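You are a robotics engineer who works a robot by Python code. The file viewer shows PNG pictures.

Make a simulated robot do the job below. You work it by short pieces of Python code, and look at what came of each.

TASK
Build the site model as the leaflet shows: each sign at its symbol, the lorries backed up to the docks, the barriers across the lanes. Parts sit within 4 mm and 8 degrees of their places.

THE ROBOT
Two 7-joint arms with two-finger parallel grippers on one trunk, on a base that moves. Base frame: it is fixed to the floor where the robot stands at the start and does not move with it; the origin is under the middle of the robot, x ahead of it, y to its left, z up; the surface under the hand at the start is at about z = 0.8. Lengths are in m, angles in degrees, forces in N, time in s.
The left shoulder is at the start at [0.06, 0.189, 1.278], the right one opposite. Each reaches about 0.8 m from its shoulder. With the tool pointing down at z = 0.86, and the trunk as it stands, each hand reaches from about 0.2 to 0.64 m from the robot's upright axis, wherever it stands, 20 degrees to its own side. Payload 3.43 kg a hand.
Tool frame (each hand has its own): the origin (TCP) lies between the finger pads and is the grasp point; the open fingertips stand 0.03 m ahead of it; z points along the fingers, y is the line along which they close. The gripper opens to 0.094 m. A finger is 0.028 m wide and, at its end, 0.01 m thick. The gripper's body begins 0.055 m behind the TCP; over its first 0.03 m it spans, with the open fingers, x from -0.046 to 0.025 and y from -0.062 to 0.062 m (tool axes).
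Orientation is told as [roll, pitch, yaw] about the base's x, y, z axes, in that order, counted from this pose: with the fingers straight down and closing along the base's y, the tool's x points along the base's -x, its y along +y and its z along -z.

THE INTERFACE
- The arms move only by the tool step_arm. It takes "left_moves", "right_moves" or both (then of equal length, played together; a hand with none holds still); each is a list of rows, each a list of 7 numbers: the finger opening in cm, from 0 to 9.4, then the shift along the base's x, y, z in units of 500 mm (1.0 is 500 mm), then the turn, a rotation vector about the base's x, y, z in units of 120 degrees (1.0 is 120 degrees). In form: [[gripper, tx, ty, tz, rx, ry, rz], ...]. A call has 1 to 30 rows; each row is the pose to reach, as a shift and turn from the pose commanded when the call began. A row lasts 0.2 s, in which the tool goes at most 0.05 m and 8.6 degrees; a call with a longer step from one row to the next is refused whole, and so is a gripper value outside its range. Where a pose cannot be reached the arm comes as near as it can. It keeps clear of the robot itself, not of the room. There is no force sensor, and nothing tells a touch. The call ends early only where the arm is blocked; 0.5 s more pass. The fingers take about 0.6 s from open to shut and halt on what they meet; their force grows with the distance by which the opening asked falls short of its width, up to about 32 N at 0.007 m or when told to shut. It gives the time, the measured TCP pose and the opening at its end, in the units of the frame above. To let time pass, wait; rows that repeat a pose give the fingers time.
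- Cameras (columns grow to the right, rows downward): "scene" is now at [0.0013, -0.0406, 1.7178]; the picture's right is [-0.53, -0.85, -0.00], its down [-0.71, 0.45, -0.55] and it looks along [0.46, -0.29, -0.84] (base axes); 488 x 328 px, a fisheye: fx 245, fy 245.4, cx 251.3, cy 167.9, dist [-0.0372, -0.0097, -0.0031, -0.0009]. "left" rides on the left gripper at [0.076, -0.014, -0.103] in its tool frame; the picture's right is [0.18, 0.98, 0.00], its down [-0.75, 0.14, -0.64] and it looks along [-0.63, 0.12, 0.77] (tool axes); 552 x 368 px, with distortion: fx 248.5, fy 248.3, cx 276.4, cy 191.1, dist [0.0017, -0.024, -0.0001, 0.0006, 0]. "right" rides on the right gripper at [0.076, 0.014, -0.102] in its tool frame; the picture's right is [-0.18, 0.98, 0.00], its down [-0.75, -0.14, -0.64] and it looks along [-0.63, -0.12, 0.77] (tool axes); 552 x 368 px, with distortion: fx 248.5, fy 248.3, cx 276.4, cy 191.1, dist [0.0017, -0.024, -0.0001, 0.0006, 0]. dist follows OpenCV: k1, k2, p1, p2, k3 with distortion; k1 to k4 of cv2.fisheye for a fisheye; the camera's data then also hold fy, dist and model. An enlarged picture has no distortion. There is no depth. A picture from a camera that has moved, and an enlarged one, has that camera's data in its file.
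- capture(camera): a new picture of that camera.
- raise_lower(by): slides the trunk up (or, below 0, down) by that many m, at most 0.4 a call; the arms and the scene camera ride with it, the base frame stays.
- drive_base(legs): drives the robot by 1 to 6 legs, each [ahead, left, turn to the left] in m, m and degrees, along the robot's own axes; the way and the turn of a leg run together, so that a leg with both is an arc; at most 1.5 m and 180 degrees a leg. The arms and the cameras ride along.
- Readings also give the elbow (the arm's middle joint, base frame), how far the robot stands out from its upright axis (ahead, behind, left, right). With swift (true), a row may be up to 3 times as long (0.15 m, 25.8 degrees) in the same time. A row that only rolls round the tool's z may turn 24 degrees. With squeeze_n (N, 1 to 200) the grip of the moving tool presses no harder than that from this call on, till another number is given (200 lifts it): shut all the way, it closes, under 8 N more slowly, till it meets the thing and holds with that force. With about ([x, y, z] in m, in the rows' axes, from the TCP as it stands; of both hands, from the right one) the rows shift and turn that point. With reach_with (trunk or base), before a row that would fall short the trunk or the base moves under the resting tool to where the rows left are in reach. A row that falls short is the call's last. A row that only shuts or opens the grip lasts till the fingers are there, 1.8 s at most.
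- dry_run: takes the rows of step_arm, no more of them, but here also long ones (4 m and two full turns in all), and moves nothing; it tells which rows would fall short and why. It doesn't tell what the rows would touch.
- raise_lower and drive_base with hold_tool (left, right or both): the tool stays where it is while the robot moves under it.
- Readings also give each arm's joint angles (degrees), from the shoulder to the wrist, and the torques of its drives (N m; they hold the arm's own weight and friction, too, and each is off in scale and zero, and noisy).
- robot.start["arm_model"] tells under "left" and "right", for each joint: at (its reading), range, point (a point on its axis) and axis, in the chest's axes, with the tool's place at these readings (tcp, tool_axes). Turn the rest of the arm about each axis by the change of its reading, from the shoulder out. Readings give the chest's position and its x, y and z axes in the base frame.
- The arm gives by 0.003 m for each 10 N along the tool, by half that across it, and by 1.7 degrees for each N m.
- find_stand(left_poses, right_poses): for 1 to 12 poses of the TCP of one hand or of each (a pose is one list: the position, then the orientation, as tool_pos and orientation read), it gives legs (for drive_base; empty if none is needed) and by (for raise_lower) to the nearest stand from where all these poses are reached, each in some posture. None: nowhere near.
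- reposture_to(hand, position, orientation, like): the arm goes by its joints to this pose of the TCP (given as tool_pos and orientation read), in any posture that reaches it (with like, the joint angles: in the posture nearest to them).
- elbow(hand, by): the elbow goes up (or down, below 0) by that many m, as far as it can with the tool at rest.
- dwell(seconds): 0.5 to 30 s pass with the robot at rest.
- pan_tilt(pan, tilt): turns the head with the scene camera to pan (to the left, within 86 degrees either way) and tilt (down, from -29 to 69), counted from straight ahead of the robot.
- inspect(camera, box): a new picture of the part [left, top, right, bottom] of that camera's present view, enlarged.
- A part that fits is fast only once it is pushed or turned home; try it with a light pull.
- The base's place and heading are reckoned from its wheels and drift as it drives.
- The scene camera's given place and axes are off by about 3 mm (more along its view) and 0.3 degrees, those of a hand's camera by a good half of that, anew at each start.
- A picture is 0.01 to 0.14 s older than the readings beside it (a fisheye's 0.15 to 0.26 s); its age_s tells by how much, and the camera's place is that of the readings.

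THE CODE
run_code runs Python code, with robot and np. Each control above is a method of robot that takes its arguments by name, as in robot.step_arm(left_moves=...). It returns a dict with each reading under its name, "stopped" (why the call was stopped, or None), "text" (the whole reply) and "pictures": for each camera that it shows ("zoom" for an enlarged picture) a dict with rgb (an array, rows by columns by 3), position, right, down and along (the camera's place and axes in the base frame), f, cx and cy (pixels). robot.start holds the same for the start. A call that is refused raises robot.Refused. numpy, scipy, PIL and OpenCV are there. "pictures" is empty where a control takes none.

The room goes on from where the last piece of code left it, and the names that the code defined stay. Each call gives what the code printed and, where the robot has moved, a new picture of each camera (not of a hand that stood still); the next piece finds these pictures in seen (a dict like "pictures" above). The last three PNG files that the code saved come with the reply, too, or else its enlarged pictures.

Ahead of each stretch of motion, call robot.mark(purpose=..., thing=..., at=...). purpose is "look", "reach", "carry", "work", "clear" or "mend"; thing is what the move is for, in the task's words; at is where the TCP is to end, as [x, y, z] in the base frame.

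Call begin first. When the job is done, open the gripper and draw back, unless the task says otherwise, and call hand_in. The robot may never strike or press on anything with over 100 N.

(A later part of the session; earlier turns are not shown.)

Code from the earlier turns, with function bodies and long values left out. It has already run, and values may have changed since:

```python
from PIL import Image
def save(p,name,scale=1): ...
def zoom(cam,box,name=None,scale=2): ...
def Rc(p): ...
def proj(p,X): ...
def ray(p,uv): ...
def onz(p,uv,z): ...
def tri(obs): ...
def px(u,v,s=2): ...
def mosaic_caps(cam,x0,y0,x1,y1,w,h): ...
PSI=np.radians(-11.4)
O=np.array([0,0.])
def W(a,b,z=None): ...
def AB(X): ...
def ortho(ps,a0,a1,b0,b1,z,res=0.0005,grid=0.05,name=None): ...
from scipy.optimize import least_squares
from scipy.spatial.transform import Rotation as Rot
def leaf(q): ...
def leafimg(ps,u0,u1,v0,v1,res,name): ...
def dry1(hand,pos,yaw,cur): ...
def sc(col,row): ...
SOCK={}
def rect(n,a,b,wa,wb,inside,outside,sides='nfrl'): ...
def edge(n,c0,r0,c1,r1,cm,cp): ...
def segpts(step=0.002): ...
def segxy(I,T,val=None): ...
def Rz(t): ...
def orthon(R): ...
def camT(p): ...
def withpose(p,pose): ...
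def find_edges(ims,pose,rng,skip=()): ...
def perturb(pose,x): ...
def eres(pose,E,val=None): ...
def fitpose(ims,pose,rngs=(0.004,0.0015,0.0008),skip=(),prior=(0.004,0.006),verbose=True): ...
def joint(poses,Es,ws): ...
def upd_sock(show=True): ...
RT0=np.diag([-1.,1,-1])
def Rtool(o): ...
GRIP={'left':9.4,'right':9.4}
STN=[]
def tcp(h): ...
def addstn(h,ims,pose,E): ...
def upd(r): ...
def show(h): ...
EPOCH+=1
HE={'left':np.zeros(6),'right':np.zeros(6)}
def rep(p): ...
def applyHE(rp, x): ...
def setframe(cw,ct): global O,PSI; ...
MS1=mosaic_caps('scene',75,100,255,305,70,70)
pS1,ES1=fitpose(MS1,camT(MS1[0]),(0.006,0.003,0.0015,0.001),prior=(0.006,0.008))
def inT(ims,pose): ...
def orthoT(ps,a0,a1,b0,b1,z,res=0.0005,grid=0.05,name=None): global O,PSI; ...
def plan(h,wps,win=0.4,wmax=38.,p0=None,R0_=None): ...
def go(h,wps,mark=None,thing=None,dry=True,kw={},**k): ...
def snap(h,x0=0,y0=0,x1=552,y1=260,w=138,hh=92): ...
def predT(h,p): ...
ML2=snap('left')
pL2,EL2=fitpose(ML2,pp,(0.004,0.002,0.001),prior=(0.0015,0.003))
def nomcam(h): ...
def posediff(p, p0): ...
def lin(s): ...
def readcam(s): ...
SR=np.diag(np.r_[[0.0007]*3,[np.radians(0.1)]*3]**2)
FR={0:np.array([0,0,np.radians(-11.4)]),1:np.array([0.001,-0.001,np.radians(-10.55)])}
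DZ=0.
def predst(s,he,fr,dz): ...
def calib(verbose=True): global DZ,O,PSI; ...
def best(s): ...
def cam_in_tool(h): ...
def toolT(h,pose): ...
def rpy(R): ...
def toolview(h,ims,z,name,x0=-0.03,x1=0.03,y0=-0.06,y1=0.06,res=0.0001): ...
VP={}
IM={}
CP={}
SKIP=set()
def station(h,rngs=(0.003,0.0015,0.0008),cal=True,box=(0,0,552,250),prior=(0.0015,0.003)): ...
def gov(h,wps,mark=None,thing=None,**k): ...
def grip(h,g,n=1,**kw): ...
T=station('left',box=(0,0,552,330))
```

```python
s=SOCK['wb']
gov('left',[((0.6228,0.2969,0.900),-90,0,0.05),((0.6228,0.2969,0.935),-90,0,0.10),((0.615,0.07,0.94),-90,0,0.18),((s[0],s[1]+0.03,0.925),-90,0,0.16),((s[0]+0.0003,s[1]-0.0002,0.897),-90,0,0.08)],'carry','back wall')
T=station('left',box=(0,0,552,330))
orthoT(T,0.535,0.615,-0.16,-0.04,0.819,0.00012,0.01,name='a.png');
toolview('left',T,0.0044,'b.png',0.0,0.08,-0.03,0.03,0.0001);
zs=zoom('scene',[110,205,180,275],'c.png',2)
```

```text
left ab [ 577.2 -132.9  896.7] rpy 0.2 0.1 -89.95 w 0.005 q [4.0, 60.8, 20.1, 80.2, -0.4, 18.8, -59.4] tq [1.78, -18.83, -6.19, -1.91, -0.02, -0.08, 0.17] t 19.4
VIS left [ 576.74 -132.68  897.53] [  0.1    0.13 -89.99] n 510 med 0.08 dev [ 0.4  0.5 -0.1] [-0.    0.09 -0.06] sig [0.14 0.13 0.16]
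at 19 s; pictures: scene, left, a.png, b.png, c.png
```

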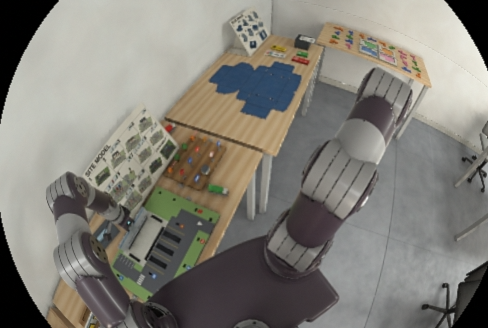

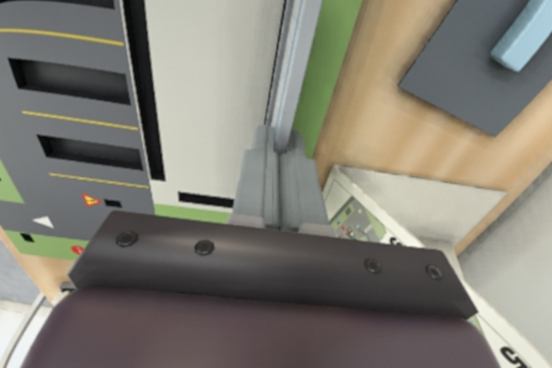

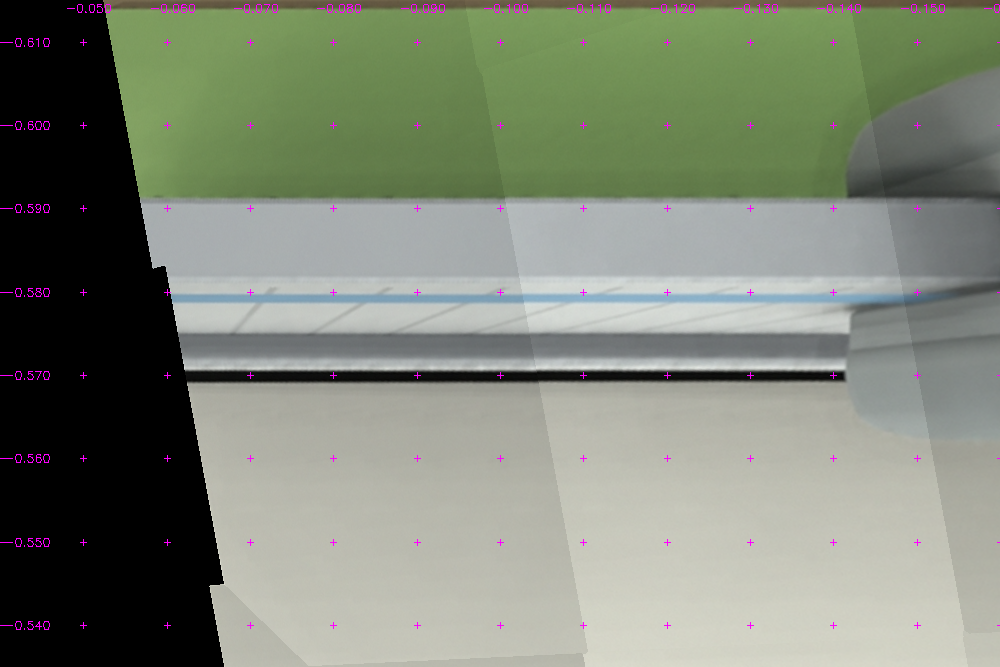

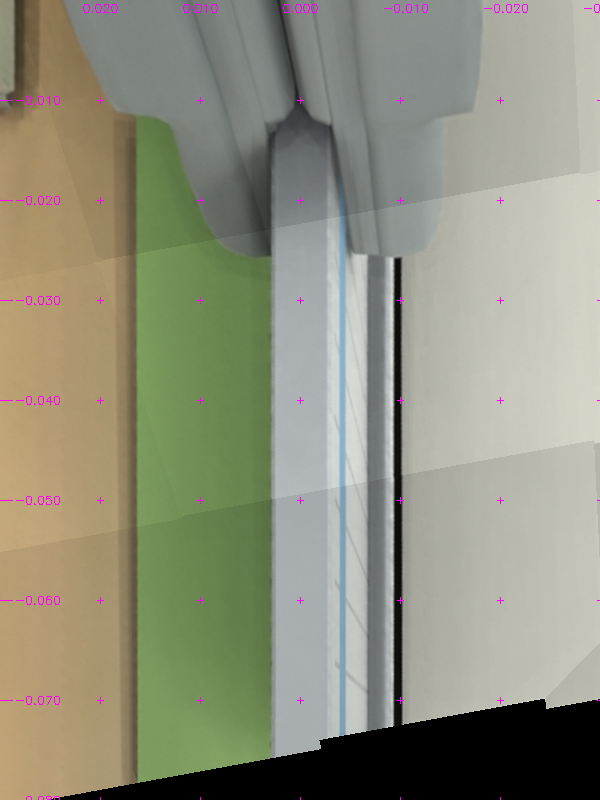

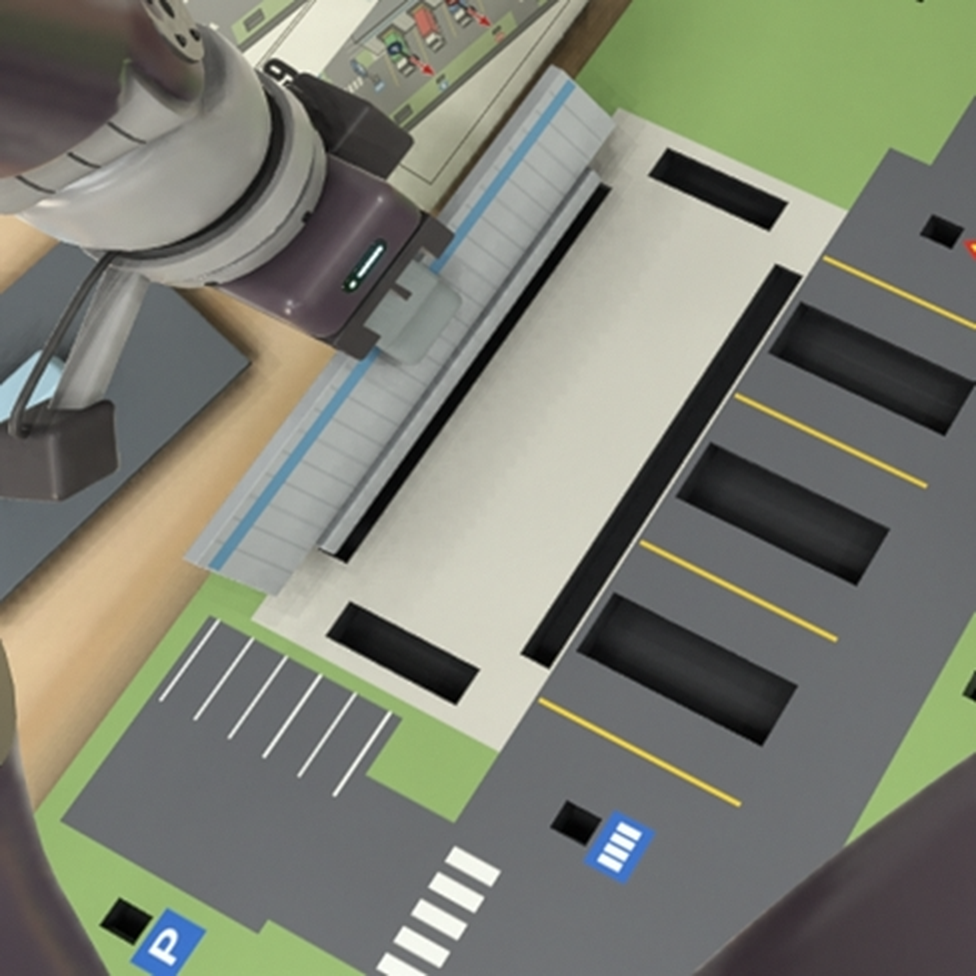

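```python
def planeview(ps,axis,val,u0,u1,z0,z1,res,name=None,grid=0.01):
    # axis 'a': plane a=val, columns are b from u1 to u0 ; axis 'b': plane b=val, columns are a from u1 to u0
    Pm=np.array([[0,0,1],[0,1,0],[-1,0,0]],float) if axis=='a' else np.array([[0,0,1],[1,0,0],[0,1,0]],float)
    q=[withpose(p,(Rc(p)@Pm.T,Pm@p['position'])) for p in ps]
    return orthoT(q,z0,z1,u0,u1,-val if axis=='a' else val,res,grid,name)
SCN={'off':None}
def scenestn(box=(75,170,225,305),w=62,rngs=(0.004,0.002,0.001)):
    ims=mosaic_caps('scene',*box,w,w); c=camT(ims[0])
    p0=c if SCN['off'] is None else applyHE(c,SCN['off'])
    pose,E=fitpose(ims,p0,rngs,SKIP,prior=(0.003,0.004),verbose=False)
    print('scene n',len(E[0]),'med %.2f'%(1000*np.median(abs(eres(pose,E)))),pose[1])
    SCN['off']=np.r_[c[0]@(pose[1]-c[1]),Rot.from_matrix(c[0]@pose[0].T).as_rotvec()]
    return inT(ims,pose)
c=camT(MS1[0]); SCN['off']=np.r_[c[0]@(pS1[1]-c[1]),Rot.from_matrix(c[0]@pS1[0].T).as_rotvec()]
SKIP={'wb'}
TS=scenestn()
planeview(TS,'a',0.5707,-0.245,-0.02,0.80,0.90,0.00018,'a.png');
```

```text
scene n 1142 med 0.10 [ 0.0413 -0.0796  1.7251]
at 19 s; pictures: a.png
```

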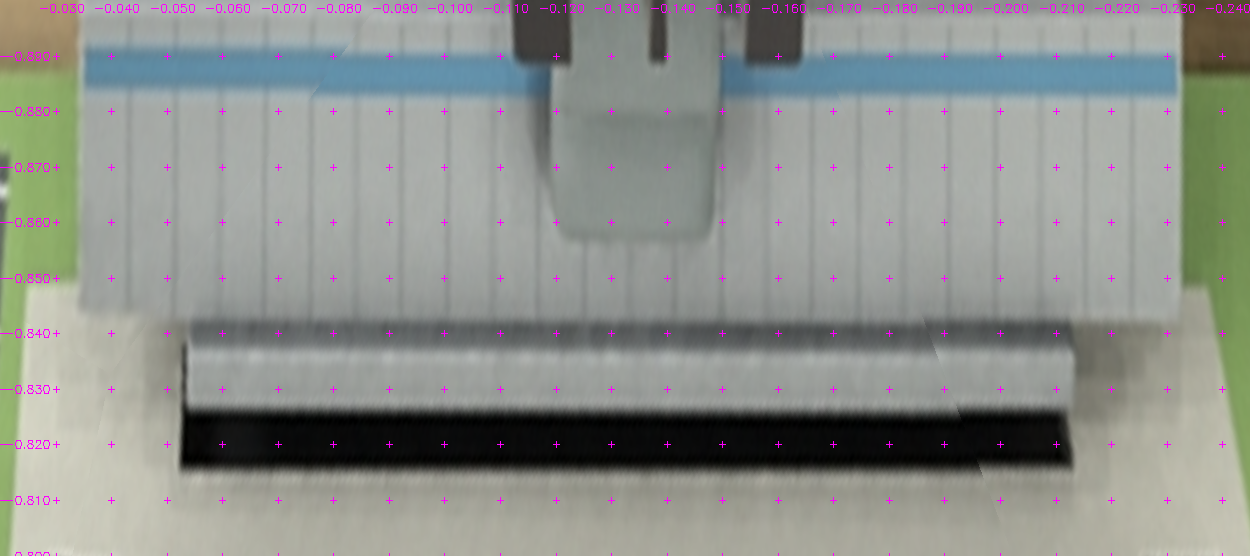

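```python
gov('left',[((0.5760,-0.1321,0.8935),-90,0,0.015),((0.5760,-0.1321,0.8855),-90,0,0.02)],'carry','back wall')
T=station('left',box=(0,0,552,330))
orthoT(T,0.555,0.605,-0.16,-0.04,0.819,0.00012,0.01,name='a.png');
TS=scenestn()
planeview(TS,'a',0.570,-0.245,-0.02,0.80,0.87,0.00018,'b.png');
```

```text
left ab [ 576.9 -132.3  884.7] rpy 0.3 0.7 -89.99 w 0.005 q [3.8, 62.6, 20.1, 78.8, -1.8, 18.6, -57.9] tq [1.58, -15.64, -5.25, -1.55, 0.02, -0.14, 0.12] t 20.9
VIS left [ 575.85 -131.95  887.12] [  0.15   0.62 -89.99] n 456 med 0.09 dev [-0.1  0.5  0.2] [-0.01  0.1  -0.02] sig [0.14 0.12 0.17]
scene n 1143 med 0.10 [ 0.0403 -0.0797  1.7251]
at 21 s; pictures: scene, left, a.png, b.png
```

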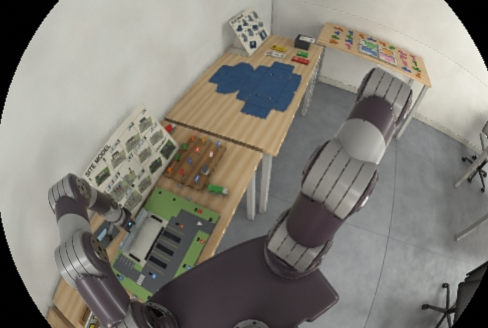

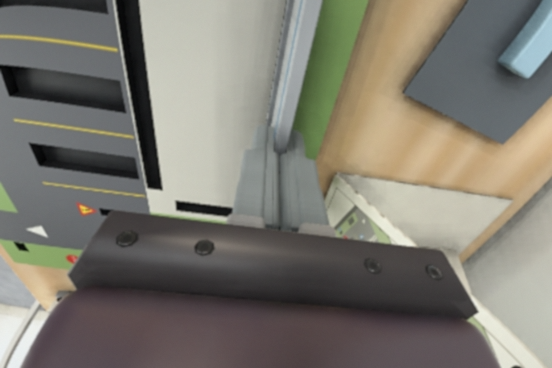

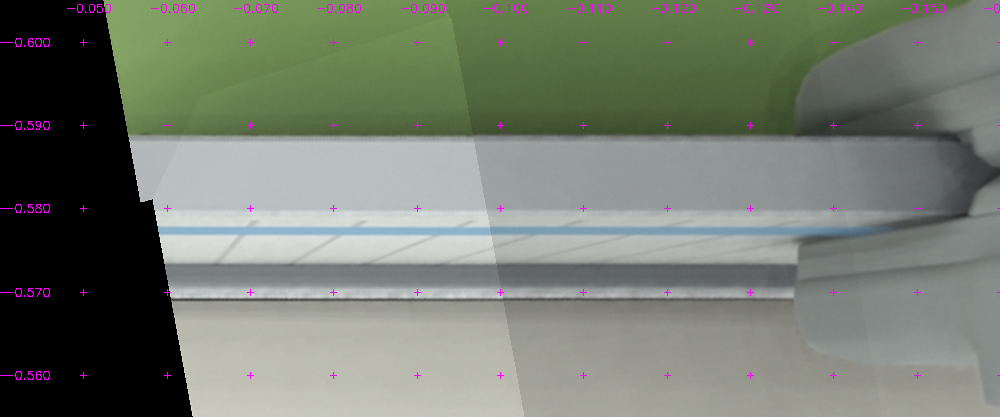

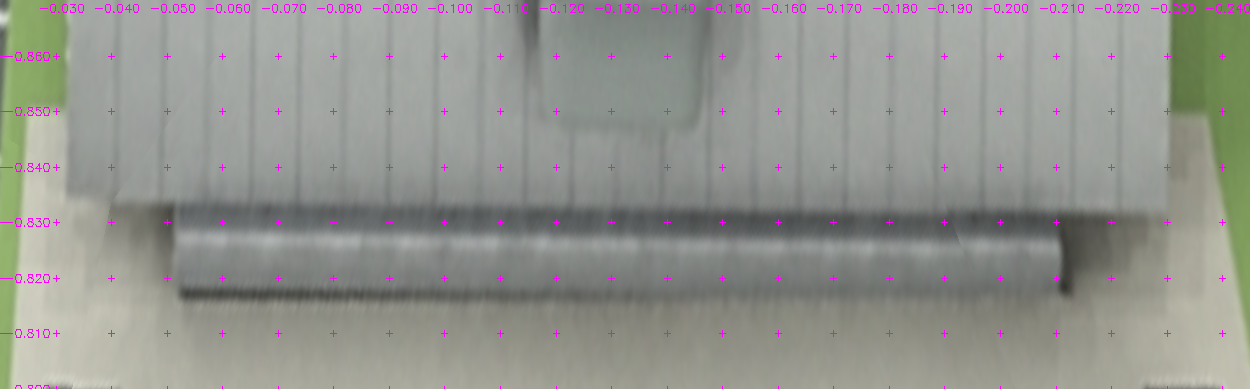

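```python
def rel(h,steps,mark=None,thing=None,**k):
    """steps: (da,db,dz in mm from the commanded pose, grip, speed); orientation kept"""
    p,R=VP[h]; 
    r=gov(h,[(p+np.array(s[:3])/1000,R,s[3],s[4]) for s in steps],mark,thing,**k); return r
rel('left',[(0,-0.3,2.0,0,0.012),(0,-0.85,2.0,0,0.005),(0,-0.85,-4,0,0.015)],'mend','back wall')
T=station('left',box=(0,0,552,330))
TS=scenestn()
planeview(TS,'a',0.570,-0.245,-0.02,0.80,0.87,0.00018,'b.png');
```

```text
left ab [ 576.3 -132.9  879.7] rpy 0.2 0.1 -89.9 w 0.005 q [3.9, 63.4, 20.3, 78.3, -0.5, 17.9, -59.0] tq [2.09, -18.1, -5.96, -1.64, 0.12, 0.09, -0.06] t 22.3
VIS left [ 575.6  -132.96  881.51] [  0.18   0.1  -89.9 ] n 428 med 0.08 dev [ 0.1 -0.2  0.7] [-0.01 -0.01  0.02] sig [0.14 0.11 0.17]
scene n 1141 med 0.10 [ 0.0415 -0.0793  1.725 ]
at 22 s; pictures: scene, left, b.png
```

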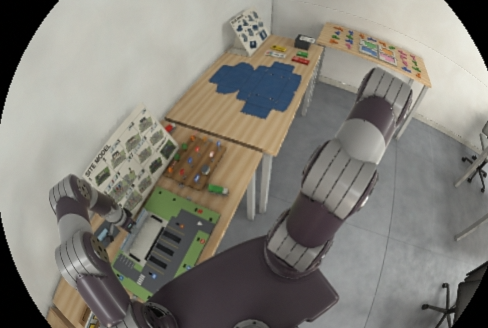

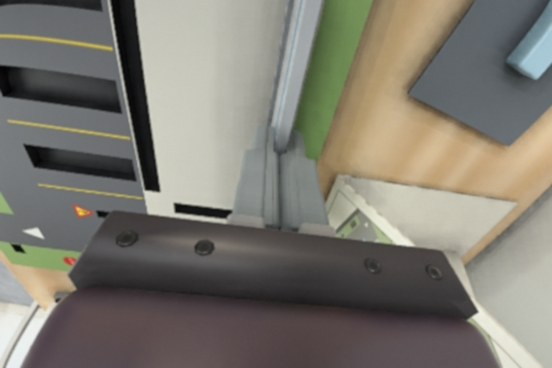

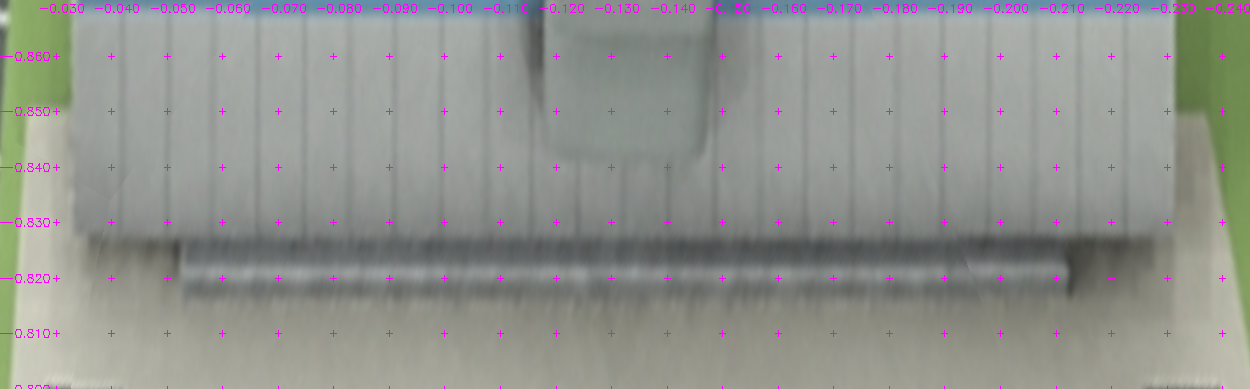

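```python
rel('left',[(0,0,-7.0,0,0.015)],'work','back wall')
T=station('left',box=(0,0,552,330))
```

```text
left ab [ 577.1 -133.   876.9] rpy 0.2 0.1 -89.89 w 0.005 q [3.9, 64.2, 20.2, 77.5, -0.4, 17.8, -59.3] tq [2.52, -13.87, -3.78, -0.63, 0.02, -0.36, -0.09] t 23.4
VIS left [ 575.69 -132.61  877.87] [  0.18   0.06 -89.92] n 420 med 0.09 dev [-0.4 -0.  -0.4] [ 0.02 -0.04  0.03] sig [0.14 0.11 0.17]
at 23 s; pictures: scene, left, 372_zoom.png, 373_zoom.png, 374_zoom.png
```

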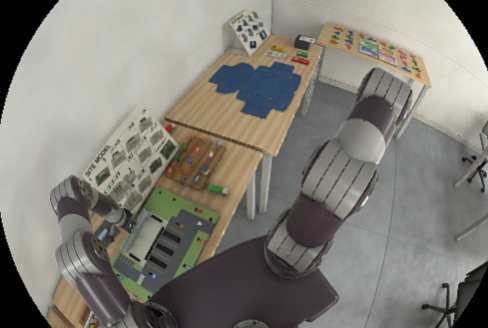

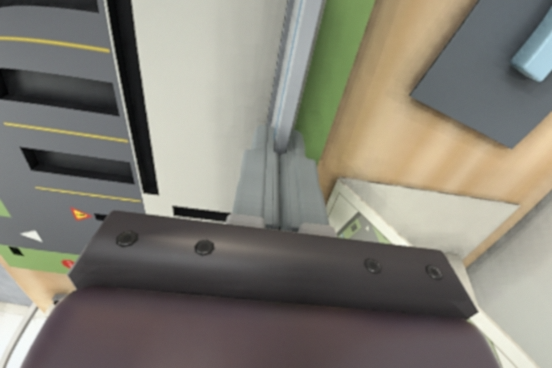

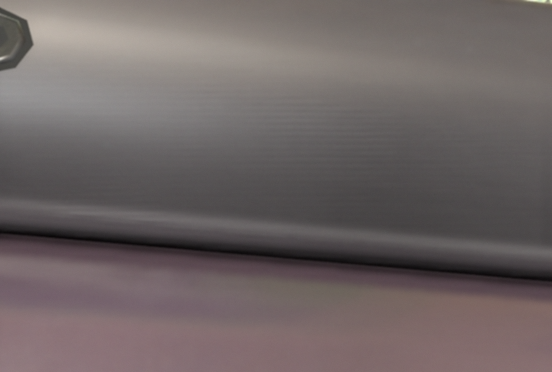

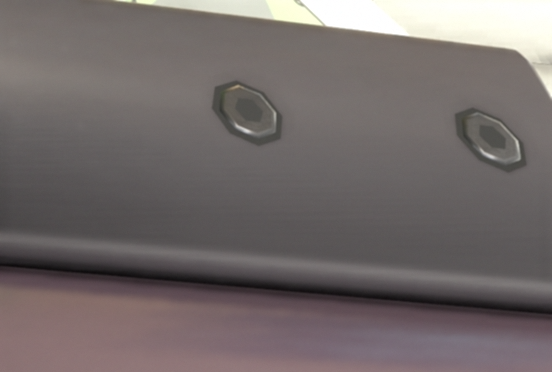

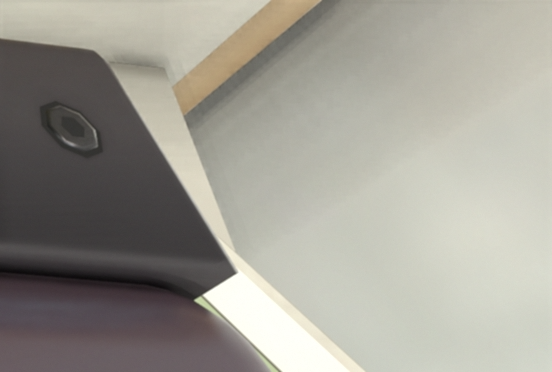

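```python
def tiny(): Image.fromarray(np.zeros((8,8,3),np.uint8)).save('t.png')
rel('left',[(0,0,5.0,0,0.015)],'work','back wall')
T=station('left',box=(0,0,552,250)); tiny()
```

```text
left ab [ 577.1 -132.9  877. ] rpy 0.2 0.0 -90.1 w 0.005 q [4.0, 63.8, 20.4, 78.0, -0.2, 17.6, -59.5] tq [2.1, -18.46, -5.46, -1.15, 0.03, 0.16, -0.02] t 24.3
VIS left [ 575.81 -132.49  878.11] [  0.14   0.03 -89.98] n 395 med 0.08 dev [-0.4 -0.1 -0.2] [ 0.05 -0.03  0.09] sig [0.14 0.12 0.16]
at 24 s; pictures: scene, t.png
```

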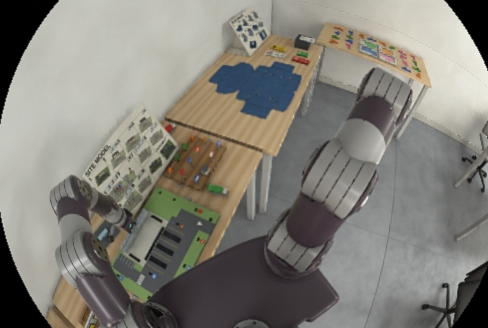

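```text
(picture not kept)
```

```python
rel('left',[(0,0,2.5,0,0.015)],'work','back wall')
T=station('left',box=(0,0,552,250)); tiny()
```

```text
left ab [ 576.4 -132.   879.9] rpy 0.2 0.2 -89.8 w 0.005 q [3.9, 63.4, 20.4, 78.2, -0.6, 17.8, -59.0] tq [1.3, -18.5, -5.9, -1.58, 0.0, 0.09, 0.1] t 25.2
VIS left [ 575.66 -132.56  881.07] [  0.18   0.12 -89.92] n 411 med 0.07 dev [ 0.3 -0.1  0.2] [-0.04  0.02 -0.07] sig [0.14 0.12 0.16]
at 25 s; pictures: scene, left, t.png
```

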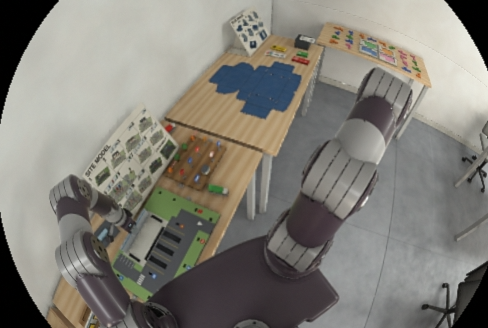

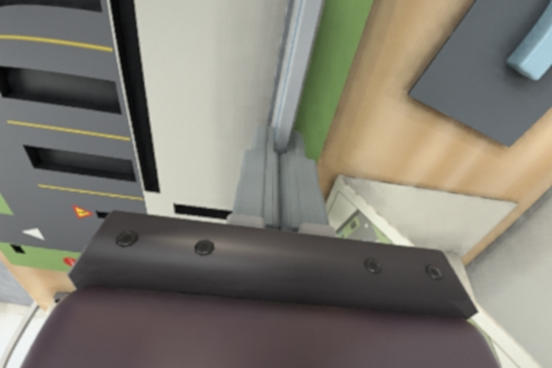

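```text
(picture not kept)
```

```python
rel('left',[(0,0,-12.5,0,0.02)],'work','back wall')
T=station('left',box=(0,0,552,250))
rel('left',[(0,0,12.0,0,0.02)],'work','back wall')
T=station('left',box=(0,0,552,250))
toolview('left',T,0.0044,'b.png',0.0,0.06,-0.02,0.02,0.0001);
```

```text
left ab [ 577.6 -133.1  876.4] rpy 0.3 0.2 -90.0 w 0.005 q [3.9, 64.5, 20.2, 77.2, -0.4, 18.0, -59.3] tq [1.61, -7.06, -1.92, -0.24, 0.17, -0.55, 0.01] t 26.6
VIS left [ 575.74 -133.02  877.92] [  0.32   0.08 -90.  ] n 389 med 0.08 dev [-0.5 -0.1 -0.1] [-0.03 -0.07 -0.  ] sig [0.14 0.12 0.16]
left ab [ 576.3 -133.8  879. ] rpy 0.4 0.2 -89.91 w 0.005 q [3.8, 63.2, 20.6, 78.4, -0.9, 17.5, -58.6] tq [0.89, -17.95, -5.37, -1.03, 0.25, 0.59, 0.0] t 27.9
VIS left [ 575.46 -133.    881.34] [  0.37   0.12 -89.93] n 408 med 0.08 dev [-0.1  0.3  0.4] [-0.06 -0.02 -0.04] sig [0.14 0.12 0.16]
at 28 s; pictures: scene, b.png
```

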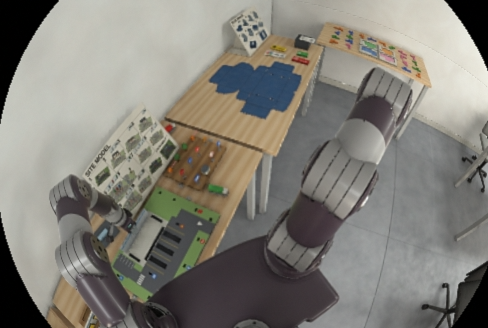

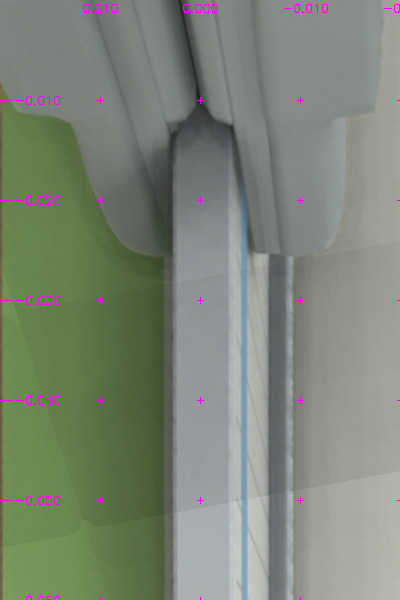

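```python
rel('left',[(0.3,0.3,-4.2,0,0.02)],'carry','back wall')
robot.mark(purpose='clear',thing='back wall',at=[float(v) for v in W(0.576,-0.133,0.925)])
grip('left',3.0)
gov('left',[((0.5758,-0.1327,0.93),-90,3.0,0.12),((0.54,0.05,0.955),-90,3.0,0.2),((0.5035,0.2371,0.94),-90,3.0,0.2),((0.5035,0.2371,0.877),-90,3.0,0.09)],'reach','side wall')
T=station('left',box=(0,0,552,330))
orthoT(T,0.47,0.58,0.19,0.32,0.8735,0.00016,0.01,name='a.png');
```

```text
left ab [ 575.8 -132.8  876. ] rpy 0.2 0.2 -89.91 w 0.005 q [3.9, 63.9, 20.5, 77.7, -0.5, 17.6, -59.2] tq [1.1, -16.73, -5.63, -1.65, 0.19, 0.14, -0.01] t 28.9
left ab [ 576.7 -133.3  875. ] rpy 0.1 0.3 -89.91 w 0.03 q [3.9, 64.1, 20.5, 77.6, -0.5, 17.8, -59.0] tq [1.71, -18.75, -6.08, -1.78, -0.01, -0.09, 0.14] t 29.5
left ab [505.9 236.6 874.6] rpy -0.2 0.1 -90.41 w 0.03 q [62.4, 55.7, 28.9, 94.3, -3.6, 1.3, -115.0] tq [1.61, -16.23, -4.73, -0.62, 0.07, -0.06, 0.08] t 34.1
VIS left [505.05 237.6  876.83] [ -0.37  -0.09 -90.38] n 21 med 0.05 dev [0.2 0.9 0.4] [-0.12  0.12 -0.01] sig [0.49 0.5  0.5 ]
at 34 s; pictures: scene, left, a.png
```

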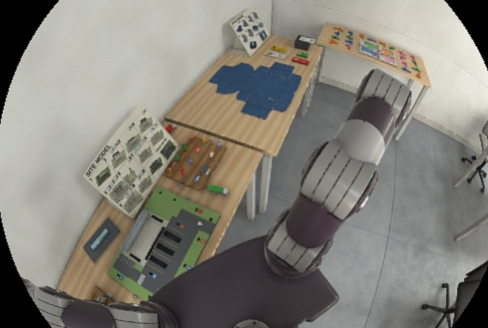

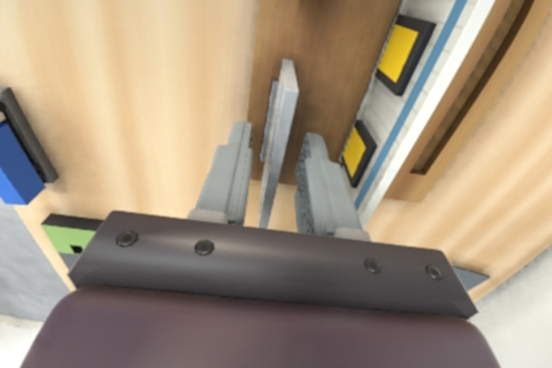

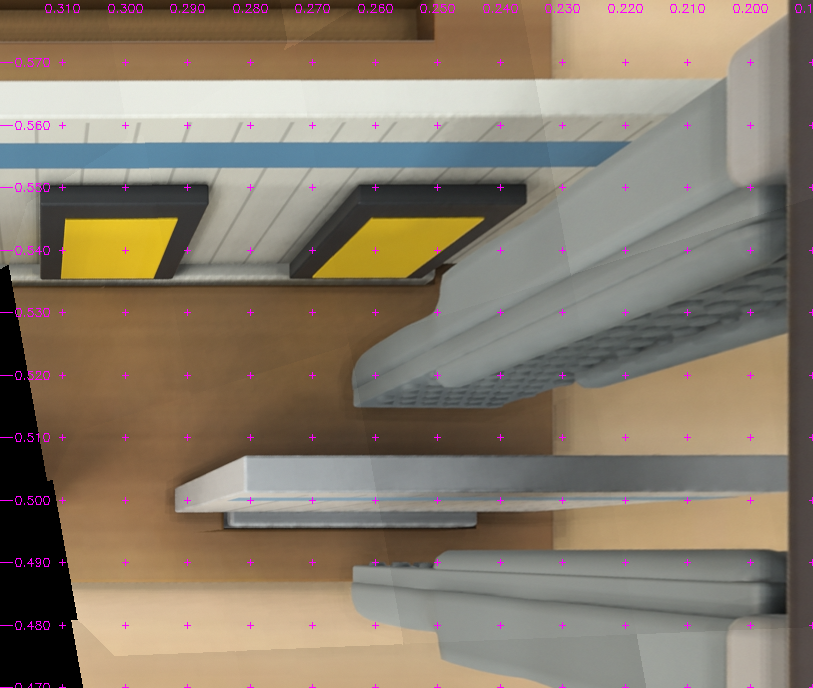

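```python
grip('left',0)
s=SOCK['wr']; p=VP['left'][0]
gov('left',[((0.5043,p[1],0.897),-90.2,0,0.05),((0.5043,p[1],0.925),-90,0,0.10),((0.505,-0.17,0.93),-5,0,0.18),((s[0]-0.008,s[1],0.91),0,0,0.12),((s[0]-0.0015,s[1],0.8925),0,0,0.05)],'carry','side wall')
SKIP={'wb','wr'}
T=station('left',box=(0,0,552,330))
toolview('left',T,0.0033,'a.png',0.005,0.065,-0.025,0.025,0.00008)
orthoT(T,0.47,0.54,-0.255,-0.205,0.819,0.00008,0.01,name='b.png');
```

```text
left ab [504.2 237.4 877.4] rpy -0.1 0.1 -90.32 w 0.0048 q [62.5, 55.6, 28.9, 94.5, -3.6, 1.2, -115.0] tq [0.89, -14.62, -4.16, -0.35, 0.05, 0.09, 0.05] t 34.8
left ab [ 527.2 -230.   888.6] rpy -0.1 0.0 -0.22 w 0.0049 q [-10.3, 70.9, 4.0, 84.5, 0.2, 20.5, 44.3] tq [1.31, -19.94, -6.11, -1.97, 0.0, -0.19, 0.13] t 40.4
VIS left [ 526.11 -229.2   891.51] [-0.04  0.04 -0.12] n 375 med 0.08 dev [0.2 0.5 1.1] [0.03 0.08 0.03] sig [0.13 0.1  0.08]
at 40 s; pictures: scene, left, a.png, b.png
```

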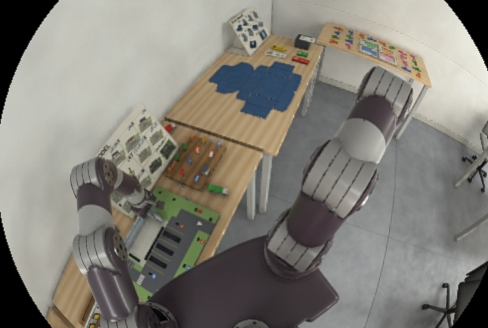

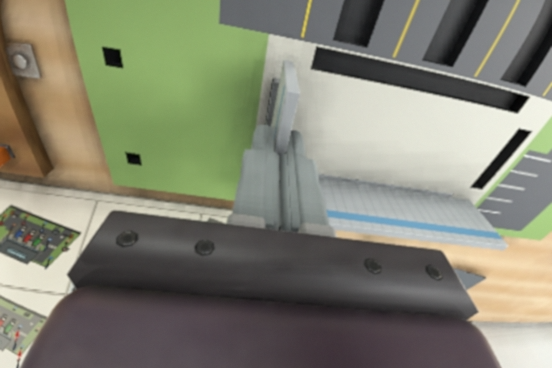

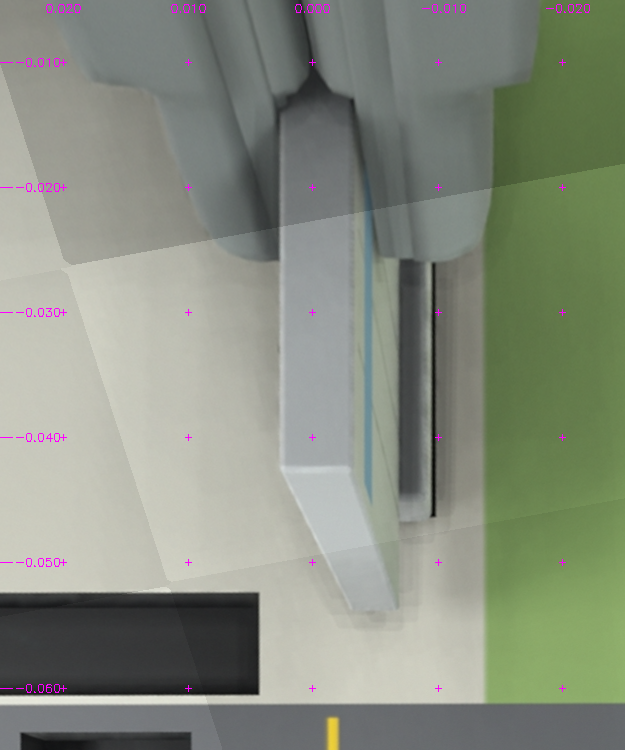

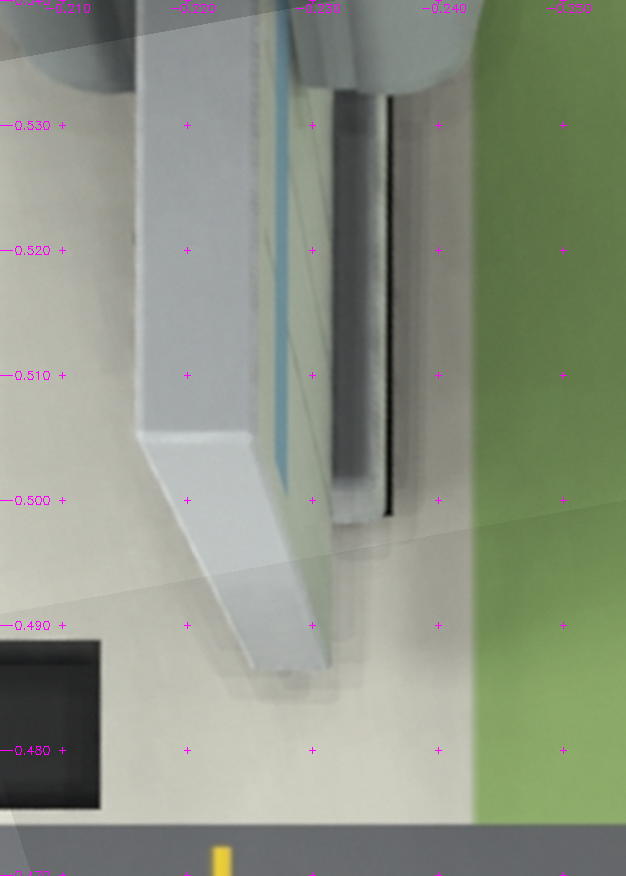

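```python
p=VP['left'][0]
gov('left',[((p[0]+0.0019,p[1]+0.0001,p[2]),0,0,0.006),((p[0]+0.0019,p[1]+0.0001,0.886),0,0,0.012),((p[0]+0.0019,p[1]+0.0001,0.8758),0,0,0.025)],'carry','side wall')
cmd=VP['left']; T=station('left',box=(0,0,552,250))
orthoT(T,0.47,0.54,-0.255,-0.205,0.819,0.00012,0.01,name='b.png');
```

```text
left ab [ 530.2 -229.   875.5] rpy 0.0 -0.2 0.49 w 0.0049 q [-10.0, 73.4, 4.0, 82.2, 0.1, 20.3, 44.5] tq [1.99, -16.87, -5.41, -1.65, 0.17, 0.26, 0.07] t 42.1
VIS left [ 528.22 -229.18  877.59] [-0.04 -0.07  0.34] n 346 med 0.08 dev [-0.2  0.4  0.7] [-0.01  0.07 -0.11] sig [0.12 0.1  0.08]
at 42 s; pictures: scene, left, b.png
```

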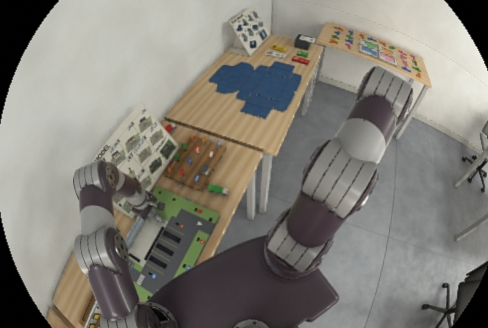

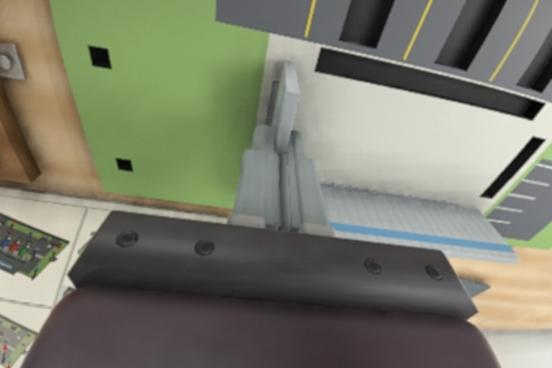

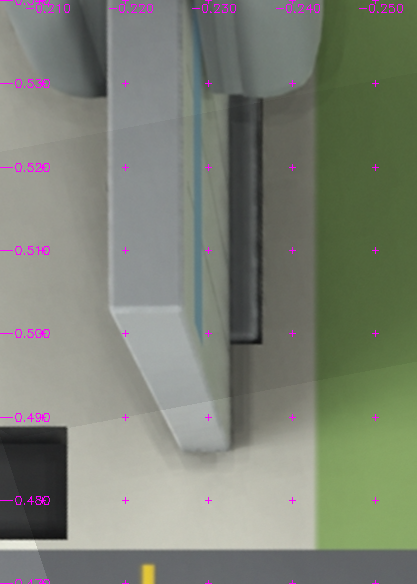

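```python
def release(h,g,thing,up=0.05):
    p=VP[h][0]; robot.mark(purpose='clear',thing=thing,at=[round(float(v),4) for v in W(p[0],p[1],p[2]+up)]); grip(h,g)
VP['left']=cmd
release('left',3.0,'side wall')
p=cmd[0]
gov('left',[((p[0],p[1],0.93),0,3.0,0.12),((0.51,0.05,0.96),-45,3.0,0.22),((0.5030,0.357,0.94),-90,3.0,0.22),((0.5030,0.357,0.878),-90,3.0,0.09)],'reach','side wall')
T=station('left',box=(0,0,552,330))
toolview('left',T,0.004,'a.png',-0.02,0.065,-0.03,0.03,0.00015);
```

```text
left ab [ 529.2 -227.9  874.3] rpy 0.0 -0.1 0.48 w 0.0296 q [-10.0, 73.6, 4.1, 82.1, 0.1, 20.2, 44.6] tq [1.47, -19.87, -6.09, -1.86, 0.01, -0.2, 0.14] t 42.7
left ab [502.5 356.6 877.5] rpy 0.1 0.1 -89.52 w 0.0296 q [77.7, 77.2, -9.8, 101.8, -0.3, 10.6, -132.7] tq [1.52, -18.58, -5.39, -1.3, 0.1, -0.12, 0.07] t 48.6
VIS left [502.1  356.95 878.96] [  0.1    0.12 -89.5 ] n 0 med 0.00 dev [-0. -0.  0.] [ 0. -0.  0.] sig [0.7 0.7 0.7]
at 49 s; pictures: scene, left, a.png
```

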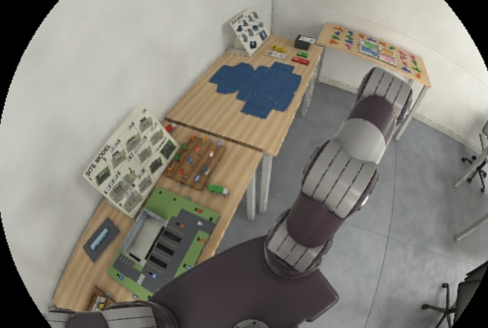

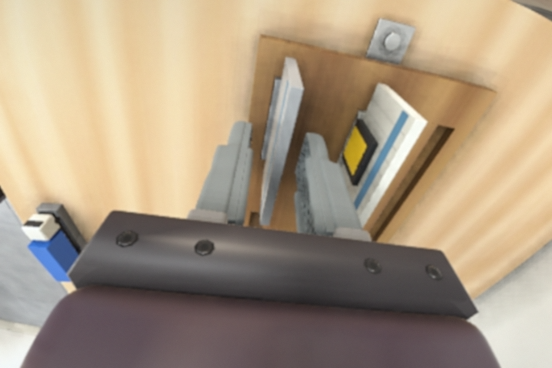

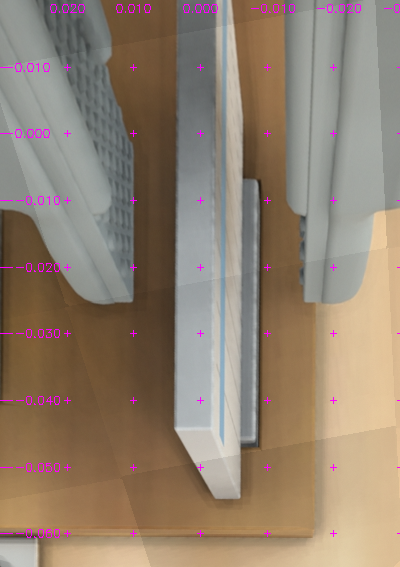

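```python
T2=T
grip('left',0)
s=SOCK['wl']; p=VP['left'][0]
gov('left',[((p[0]+0.0007,p[1],0.899),-89.7,0,0.05),((p[0],p[1],0.925),-90,0,0.10),((0.495,0.03,0.93),-8,0,0.18),((s[0]-0.008,s[1],0.912),0,0,0.12),((s[0]-0.0008,s[1],0.8945),0,0,0.05)],'carry','side wall')
SKIP={'wb','wr','wl'}
T=station('left',box=(0,0,552,330))
toolview('left',T,0.005,'a.png',0.02,0.06,-0.015,0.015,0.00008)
orthoT(T,0.48,0.53,-0.05,-0.015,0.819,0.00008,0.01,name='b.png'); print(CP['left'][1])
```

```text
left ab [504.5 356.7 876.8] rpy 0.1 0.1 -89.52 w 0.0047 q [77.7, 77.3, -9.8, 101.6, -0.2, 10.6, -132.8] tq [1.91, -18.46, -5.3, -1.0, 0.15, -0.11, 0.06] t 49.2
left ab [529.7 -36.6 891.9] rpy -0.1 0.0 -0.12 w 0.0047 q [14.1, 66.3, 2.1, 112.2, -2.6, -0.6, 22.5] tq [1.87, -16.38, -4.81, -0.26, 0.06, -0.06, 0.08] t 54.7
VIS left [529.93 -36.38 893.48] [-0.02 -0.03 -0.21] n 383 med 0.07 dev [ 0.1 -0.1  0.4] [ 0.02  0.07 -0.09] sig [0.16 0.16 0.1 ]
[ 0.4544 -0.0498  0.9964]
at 55 s; pictures: scene, left, a.png, b.png
```

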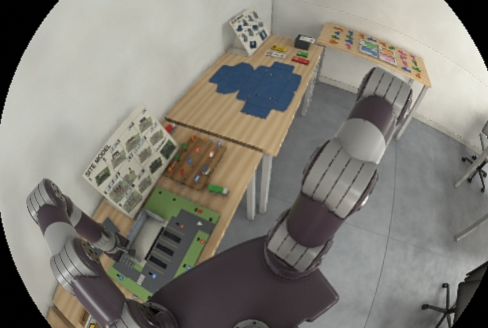

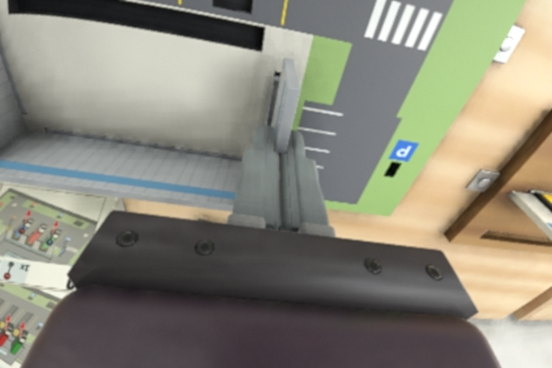

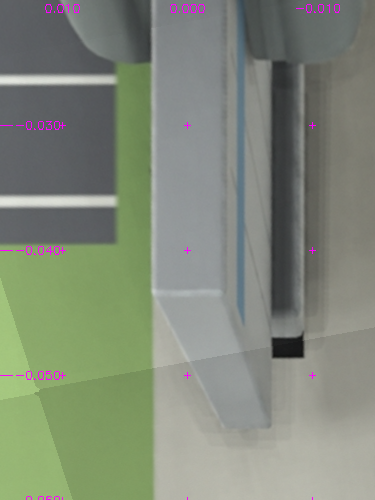

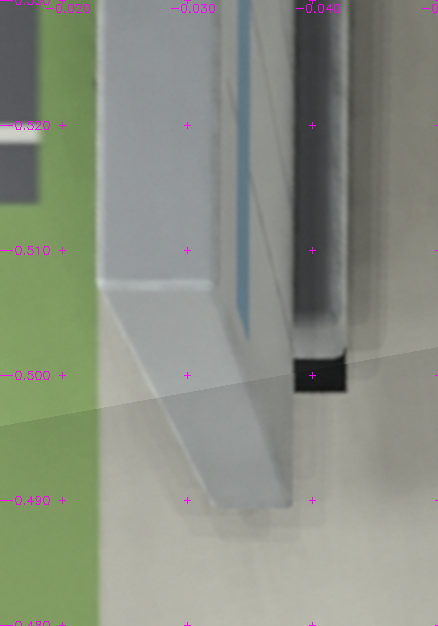

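```python
def insert(h,da,db,yaw,zseat,thing,zin=0.005,over=0.0012,v=0.025,R=None):
    p=VP[h][0]; q=p+np.array([da,db,0])/1000; Y=yaw if R is None else R
    gov(h,[(q,Y,GRIP[h],0.006),((q[0],q[1],p[2]-zin),Y,GRIP[h],0.012),((q[0],q[1],zseat-over),Y,GRIP[h],v)],'carry',thing)
    CMD[h]=VP[h]; T=station(h,box=(0,0,552,250)); print('above seat by %.1f mm'%(1000*(VP[h][0][2]-zseat))); return T
CMD={}
T=insert('left',-1.05,0.7,0,0.8785,'side wall')
orthoT(T,0.48,0.53,-0.05,-0.015,0.819,0.00012,0.01,name='b.png');
```

```text
left ab [529.6 -35.9 876.8] rpy -0.2 0.1 -0.02 w 0.0047 q [14.1, 69.1, 2.0, 110.6, -2.9, -1.8, 22.9] tq [0.95, -15.01, -4.28, 0.3, 0.09, 0.29, -0.04] t 56.7
VIS left [528.9  -35.9  878.13] [-0.08  0.01 -0.11] n 392 med 0.07 dev [-0.  -0.1 -0.3] [ 0.02  0.01 -0.09] sig [0.13 0.17 0.12]
above seat by -0.4 mm
at 57 s; pictures: scene, left, b.png
```

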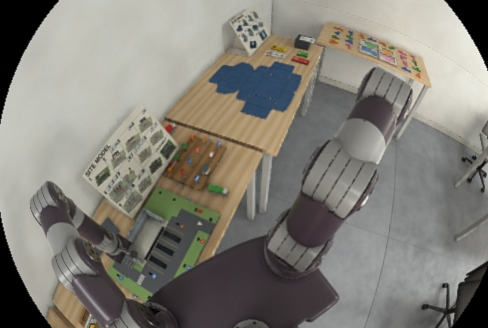

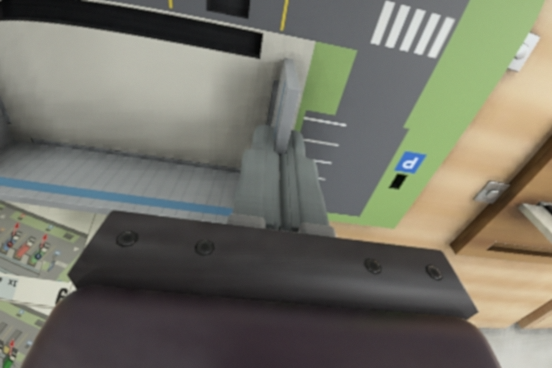

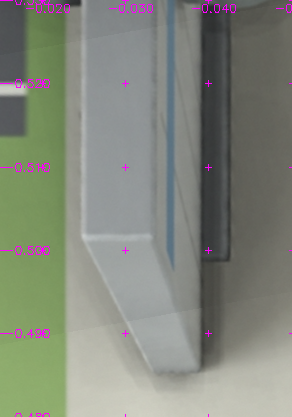

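```python
VP['left']=CMD['left']; p=VP['left'][0]
release('left',3.0,'side wall')
gov('left',[((p[0],p[1],0.93),0,3.0,0.12),((0.55,0.14,0.955),-50,3.0,0.2),((0.5634,0.2973,0.94),-90,3.0,0.2),((0.5634,0.2973,0.8885),-90,3.0,0.09)],'reach','dock wall')
T=station('left',box=(0,0,552,330))
toolview('left',T,0.015,'a.png',-0.05,0.078,-0.03,0.03,0.00015);
```

```text
left ab [527.3 -35.9 876.1] rpy -0.1 0.1 -0.02 w 0.03 q [14.2, 69.1, 2.1, 110.7, -2.8, -1.9, 22.8] tq [1.81, -16.1, -4.88, 0.06, 0.02, -0.12, 0.12] t 57.3
left ab [563.8 299.2 887.3] rpy -0.2 -0.1 -90.02 w 0.03 q [66.1, 76.6, -10.6, 100.1, 0.0, 14.2, -121.9] tq [1.5, -19.02, -5.65, -1.47, 0.04, -0.16, 0.11] t 62.0
VIS left [563.15 298.52 889.87] [ -0.21  -0.2  -90.07] n 43 med 0.10 dev [ 0.9 -0.   0.1] [-0.1   0.01  0.02] sig [0.51 0.38 0.44]
at 62 s; pictures: scene, left, a.png
```

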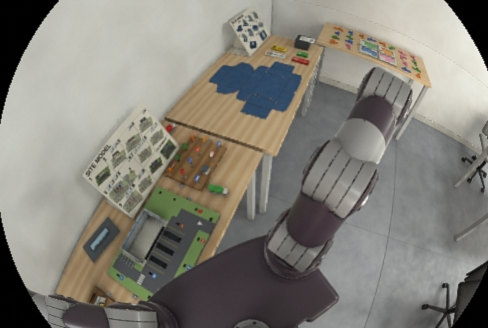

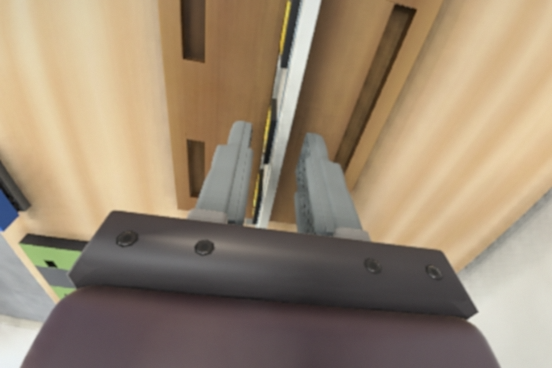

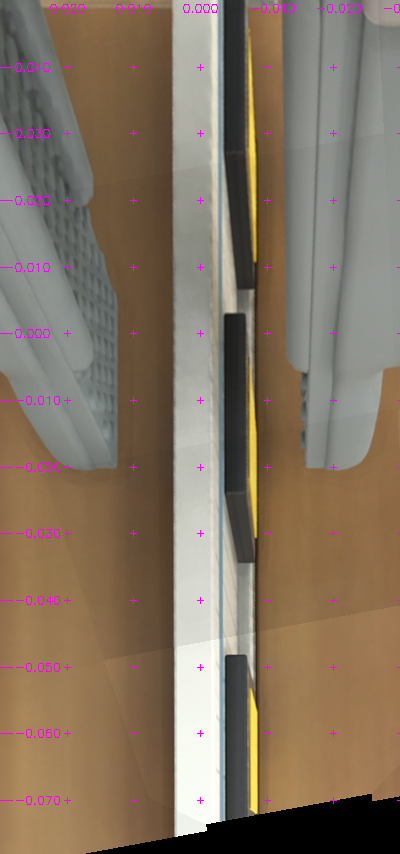

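```python
grip('left',0)
s=SOCK['wf']; p=VP['left'][0]
gov('left',[((p[0]+0.0005,p[1],0.910),-90,0,0.05),((p[0],p[1],0.935),-90,0,0.10),((0.475,0.22,0.945),-90,0,0.18),((0.468,s[1]+0.01,0.93),-90,0,0.18),((s[0]-0.008,s[1],0.912),-90,0,0.08),((s[0]-0.0015,s[1]+0.0008,0.9055),-90,0,0.04)],'carry','dock wall')
SKIP={'wb','wr','wl','wf'}
T=station('left',box=(0,0,552,330))
toolview('left',T,0.0353,'a.png',0.0,0.078,-0.015,0.015,0.0001)
orthoT(T,0.46,0.50,-0.15,-0.05,0.819,0.0001,0.01,name='b.png'); print(CP['left'][1],cam_in_tool('left')[1])
```

```text
left ab [563.3 299.  887. ] rpy -0.2 -0.1 -90.06 w 0.0051 q [66.1, 76.7, -10.6, 99.9, 0.1, 14.1, -121.9] tq [2.28, -18.89, -5.35, -0.94, -0.05, 0.11, -0.06] t 62.7
left ab [ 480.  -135.   902.6] rpy -0.1 0.1 -90.06 w 0.0051 q [-4.3, 66.5, -1.8, 114.6, 2.7, 0.7, -54.1] tq [1.74, -16.98, -4.97, -0.34, 0.05, -0.08, 0.11] t 67.3
VIS left [ 479.5  -133.83  903.91] [ -0.09   0.06 -90.09] n 354 med 0.06 dev [0.3 0.6 0.4] [-0.04  0.02 -0.03] sig [0.21 0.13 0.17]
[ 0.4659 -0.0583  1.0069] [ 0.0756 -0.0139 -0.1029]
at 67 s; pictures: scene, left, a.png, b.png
```

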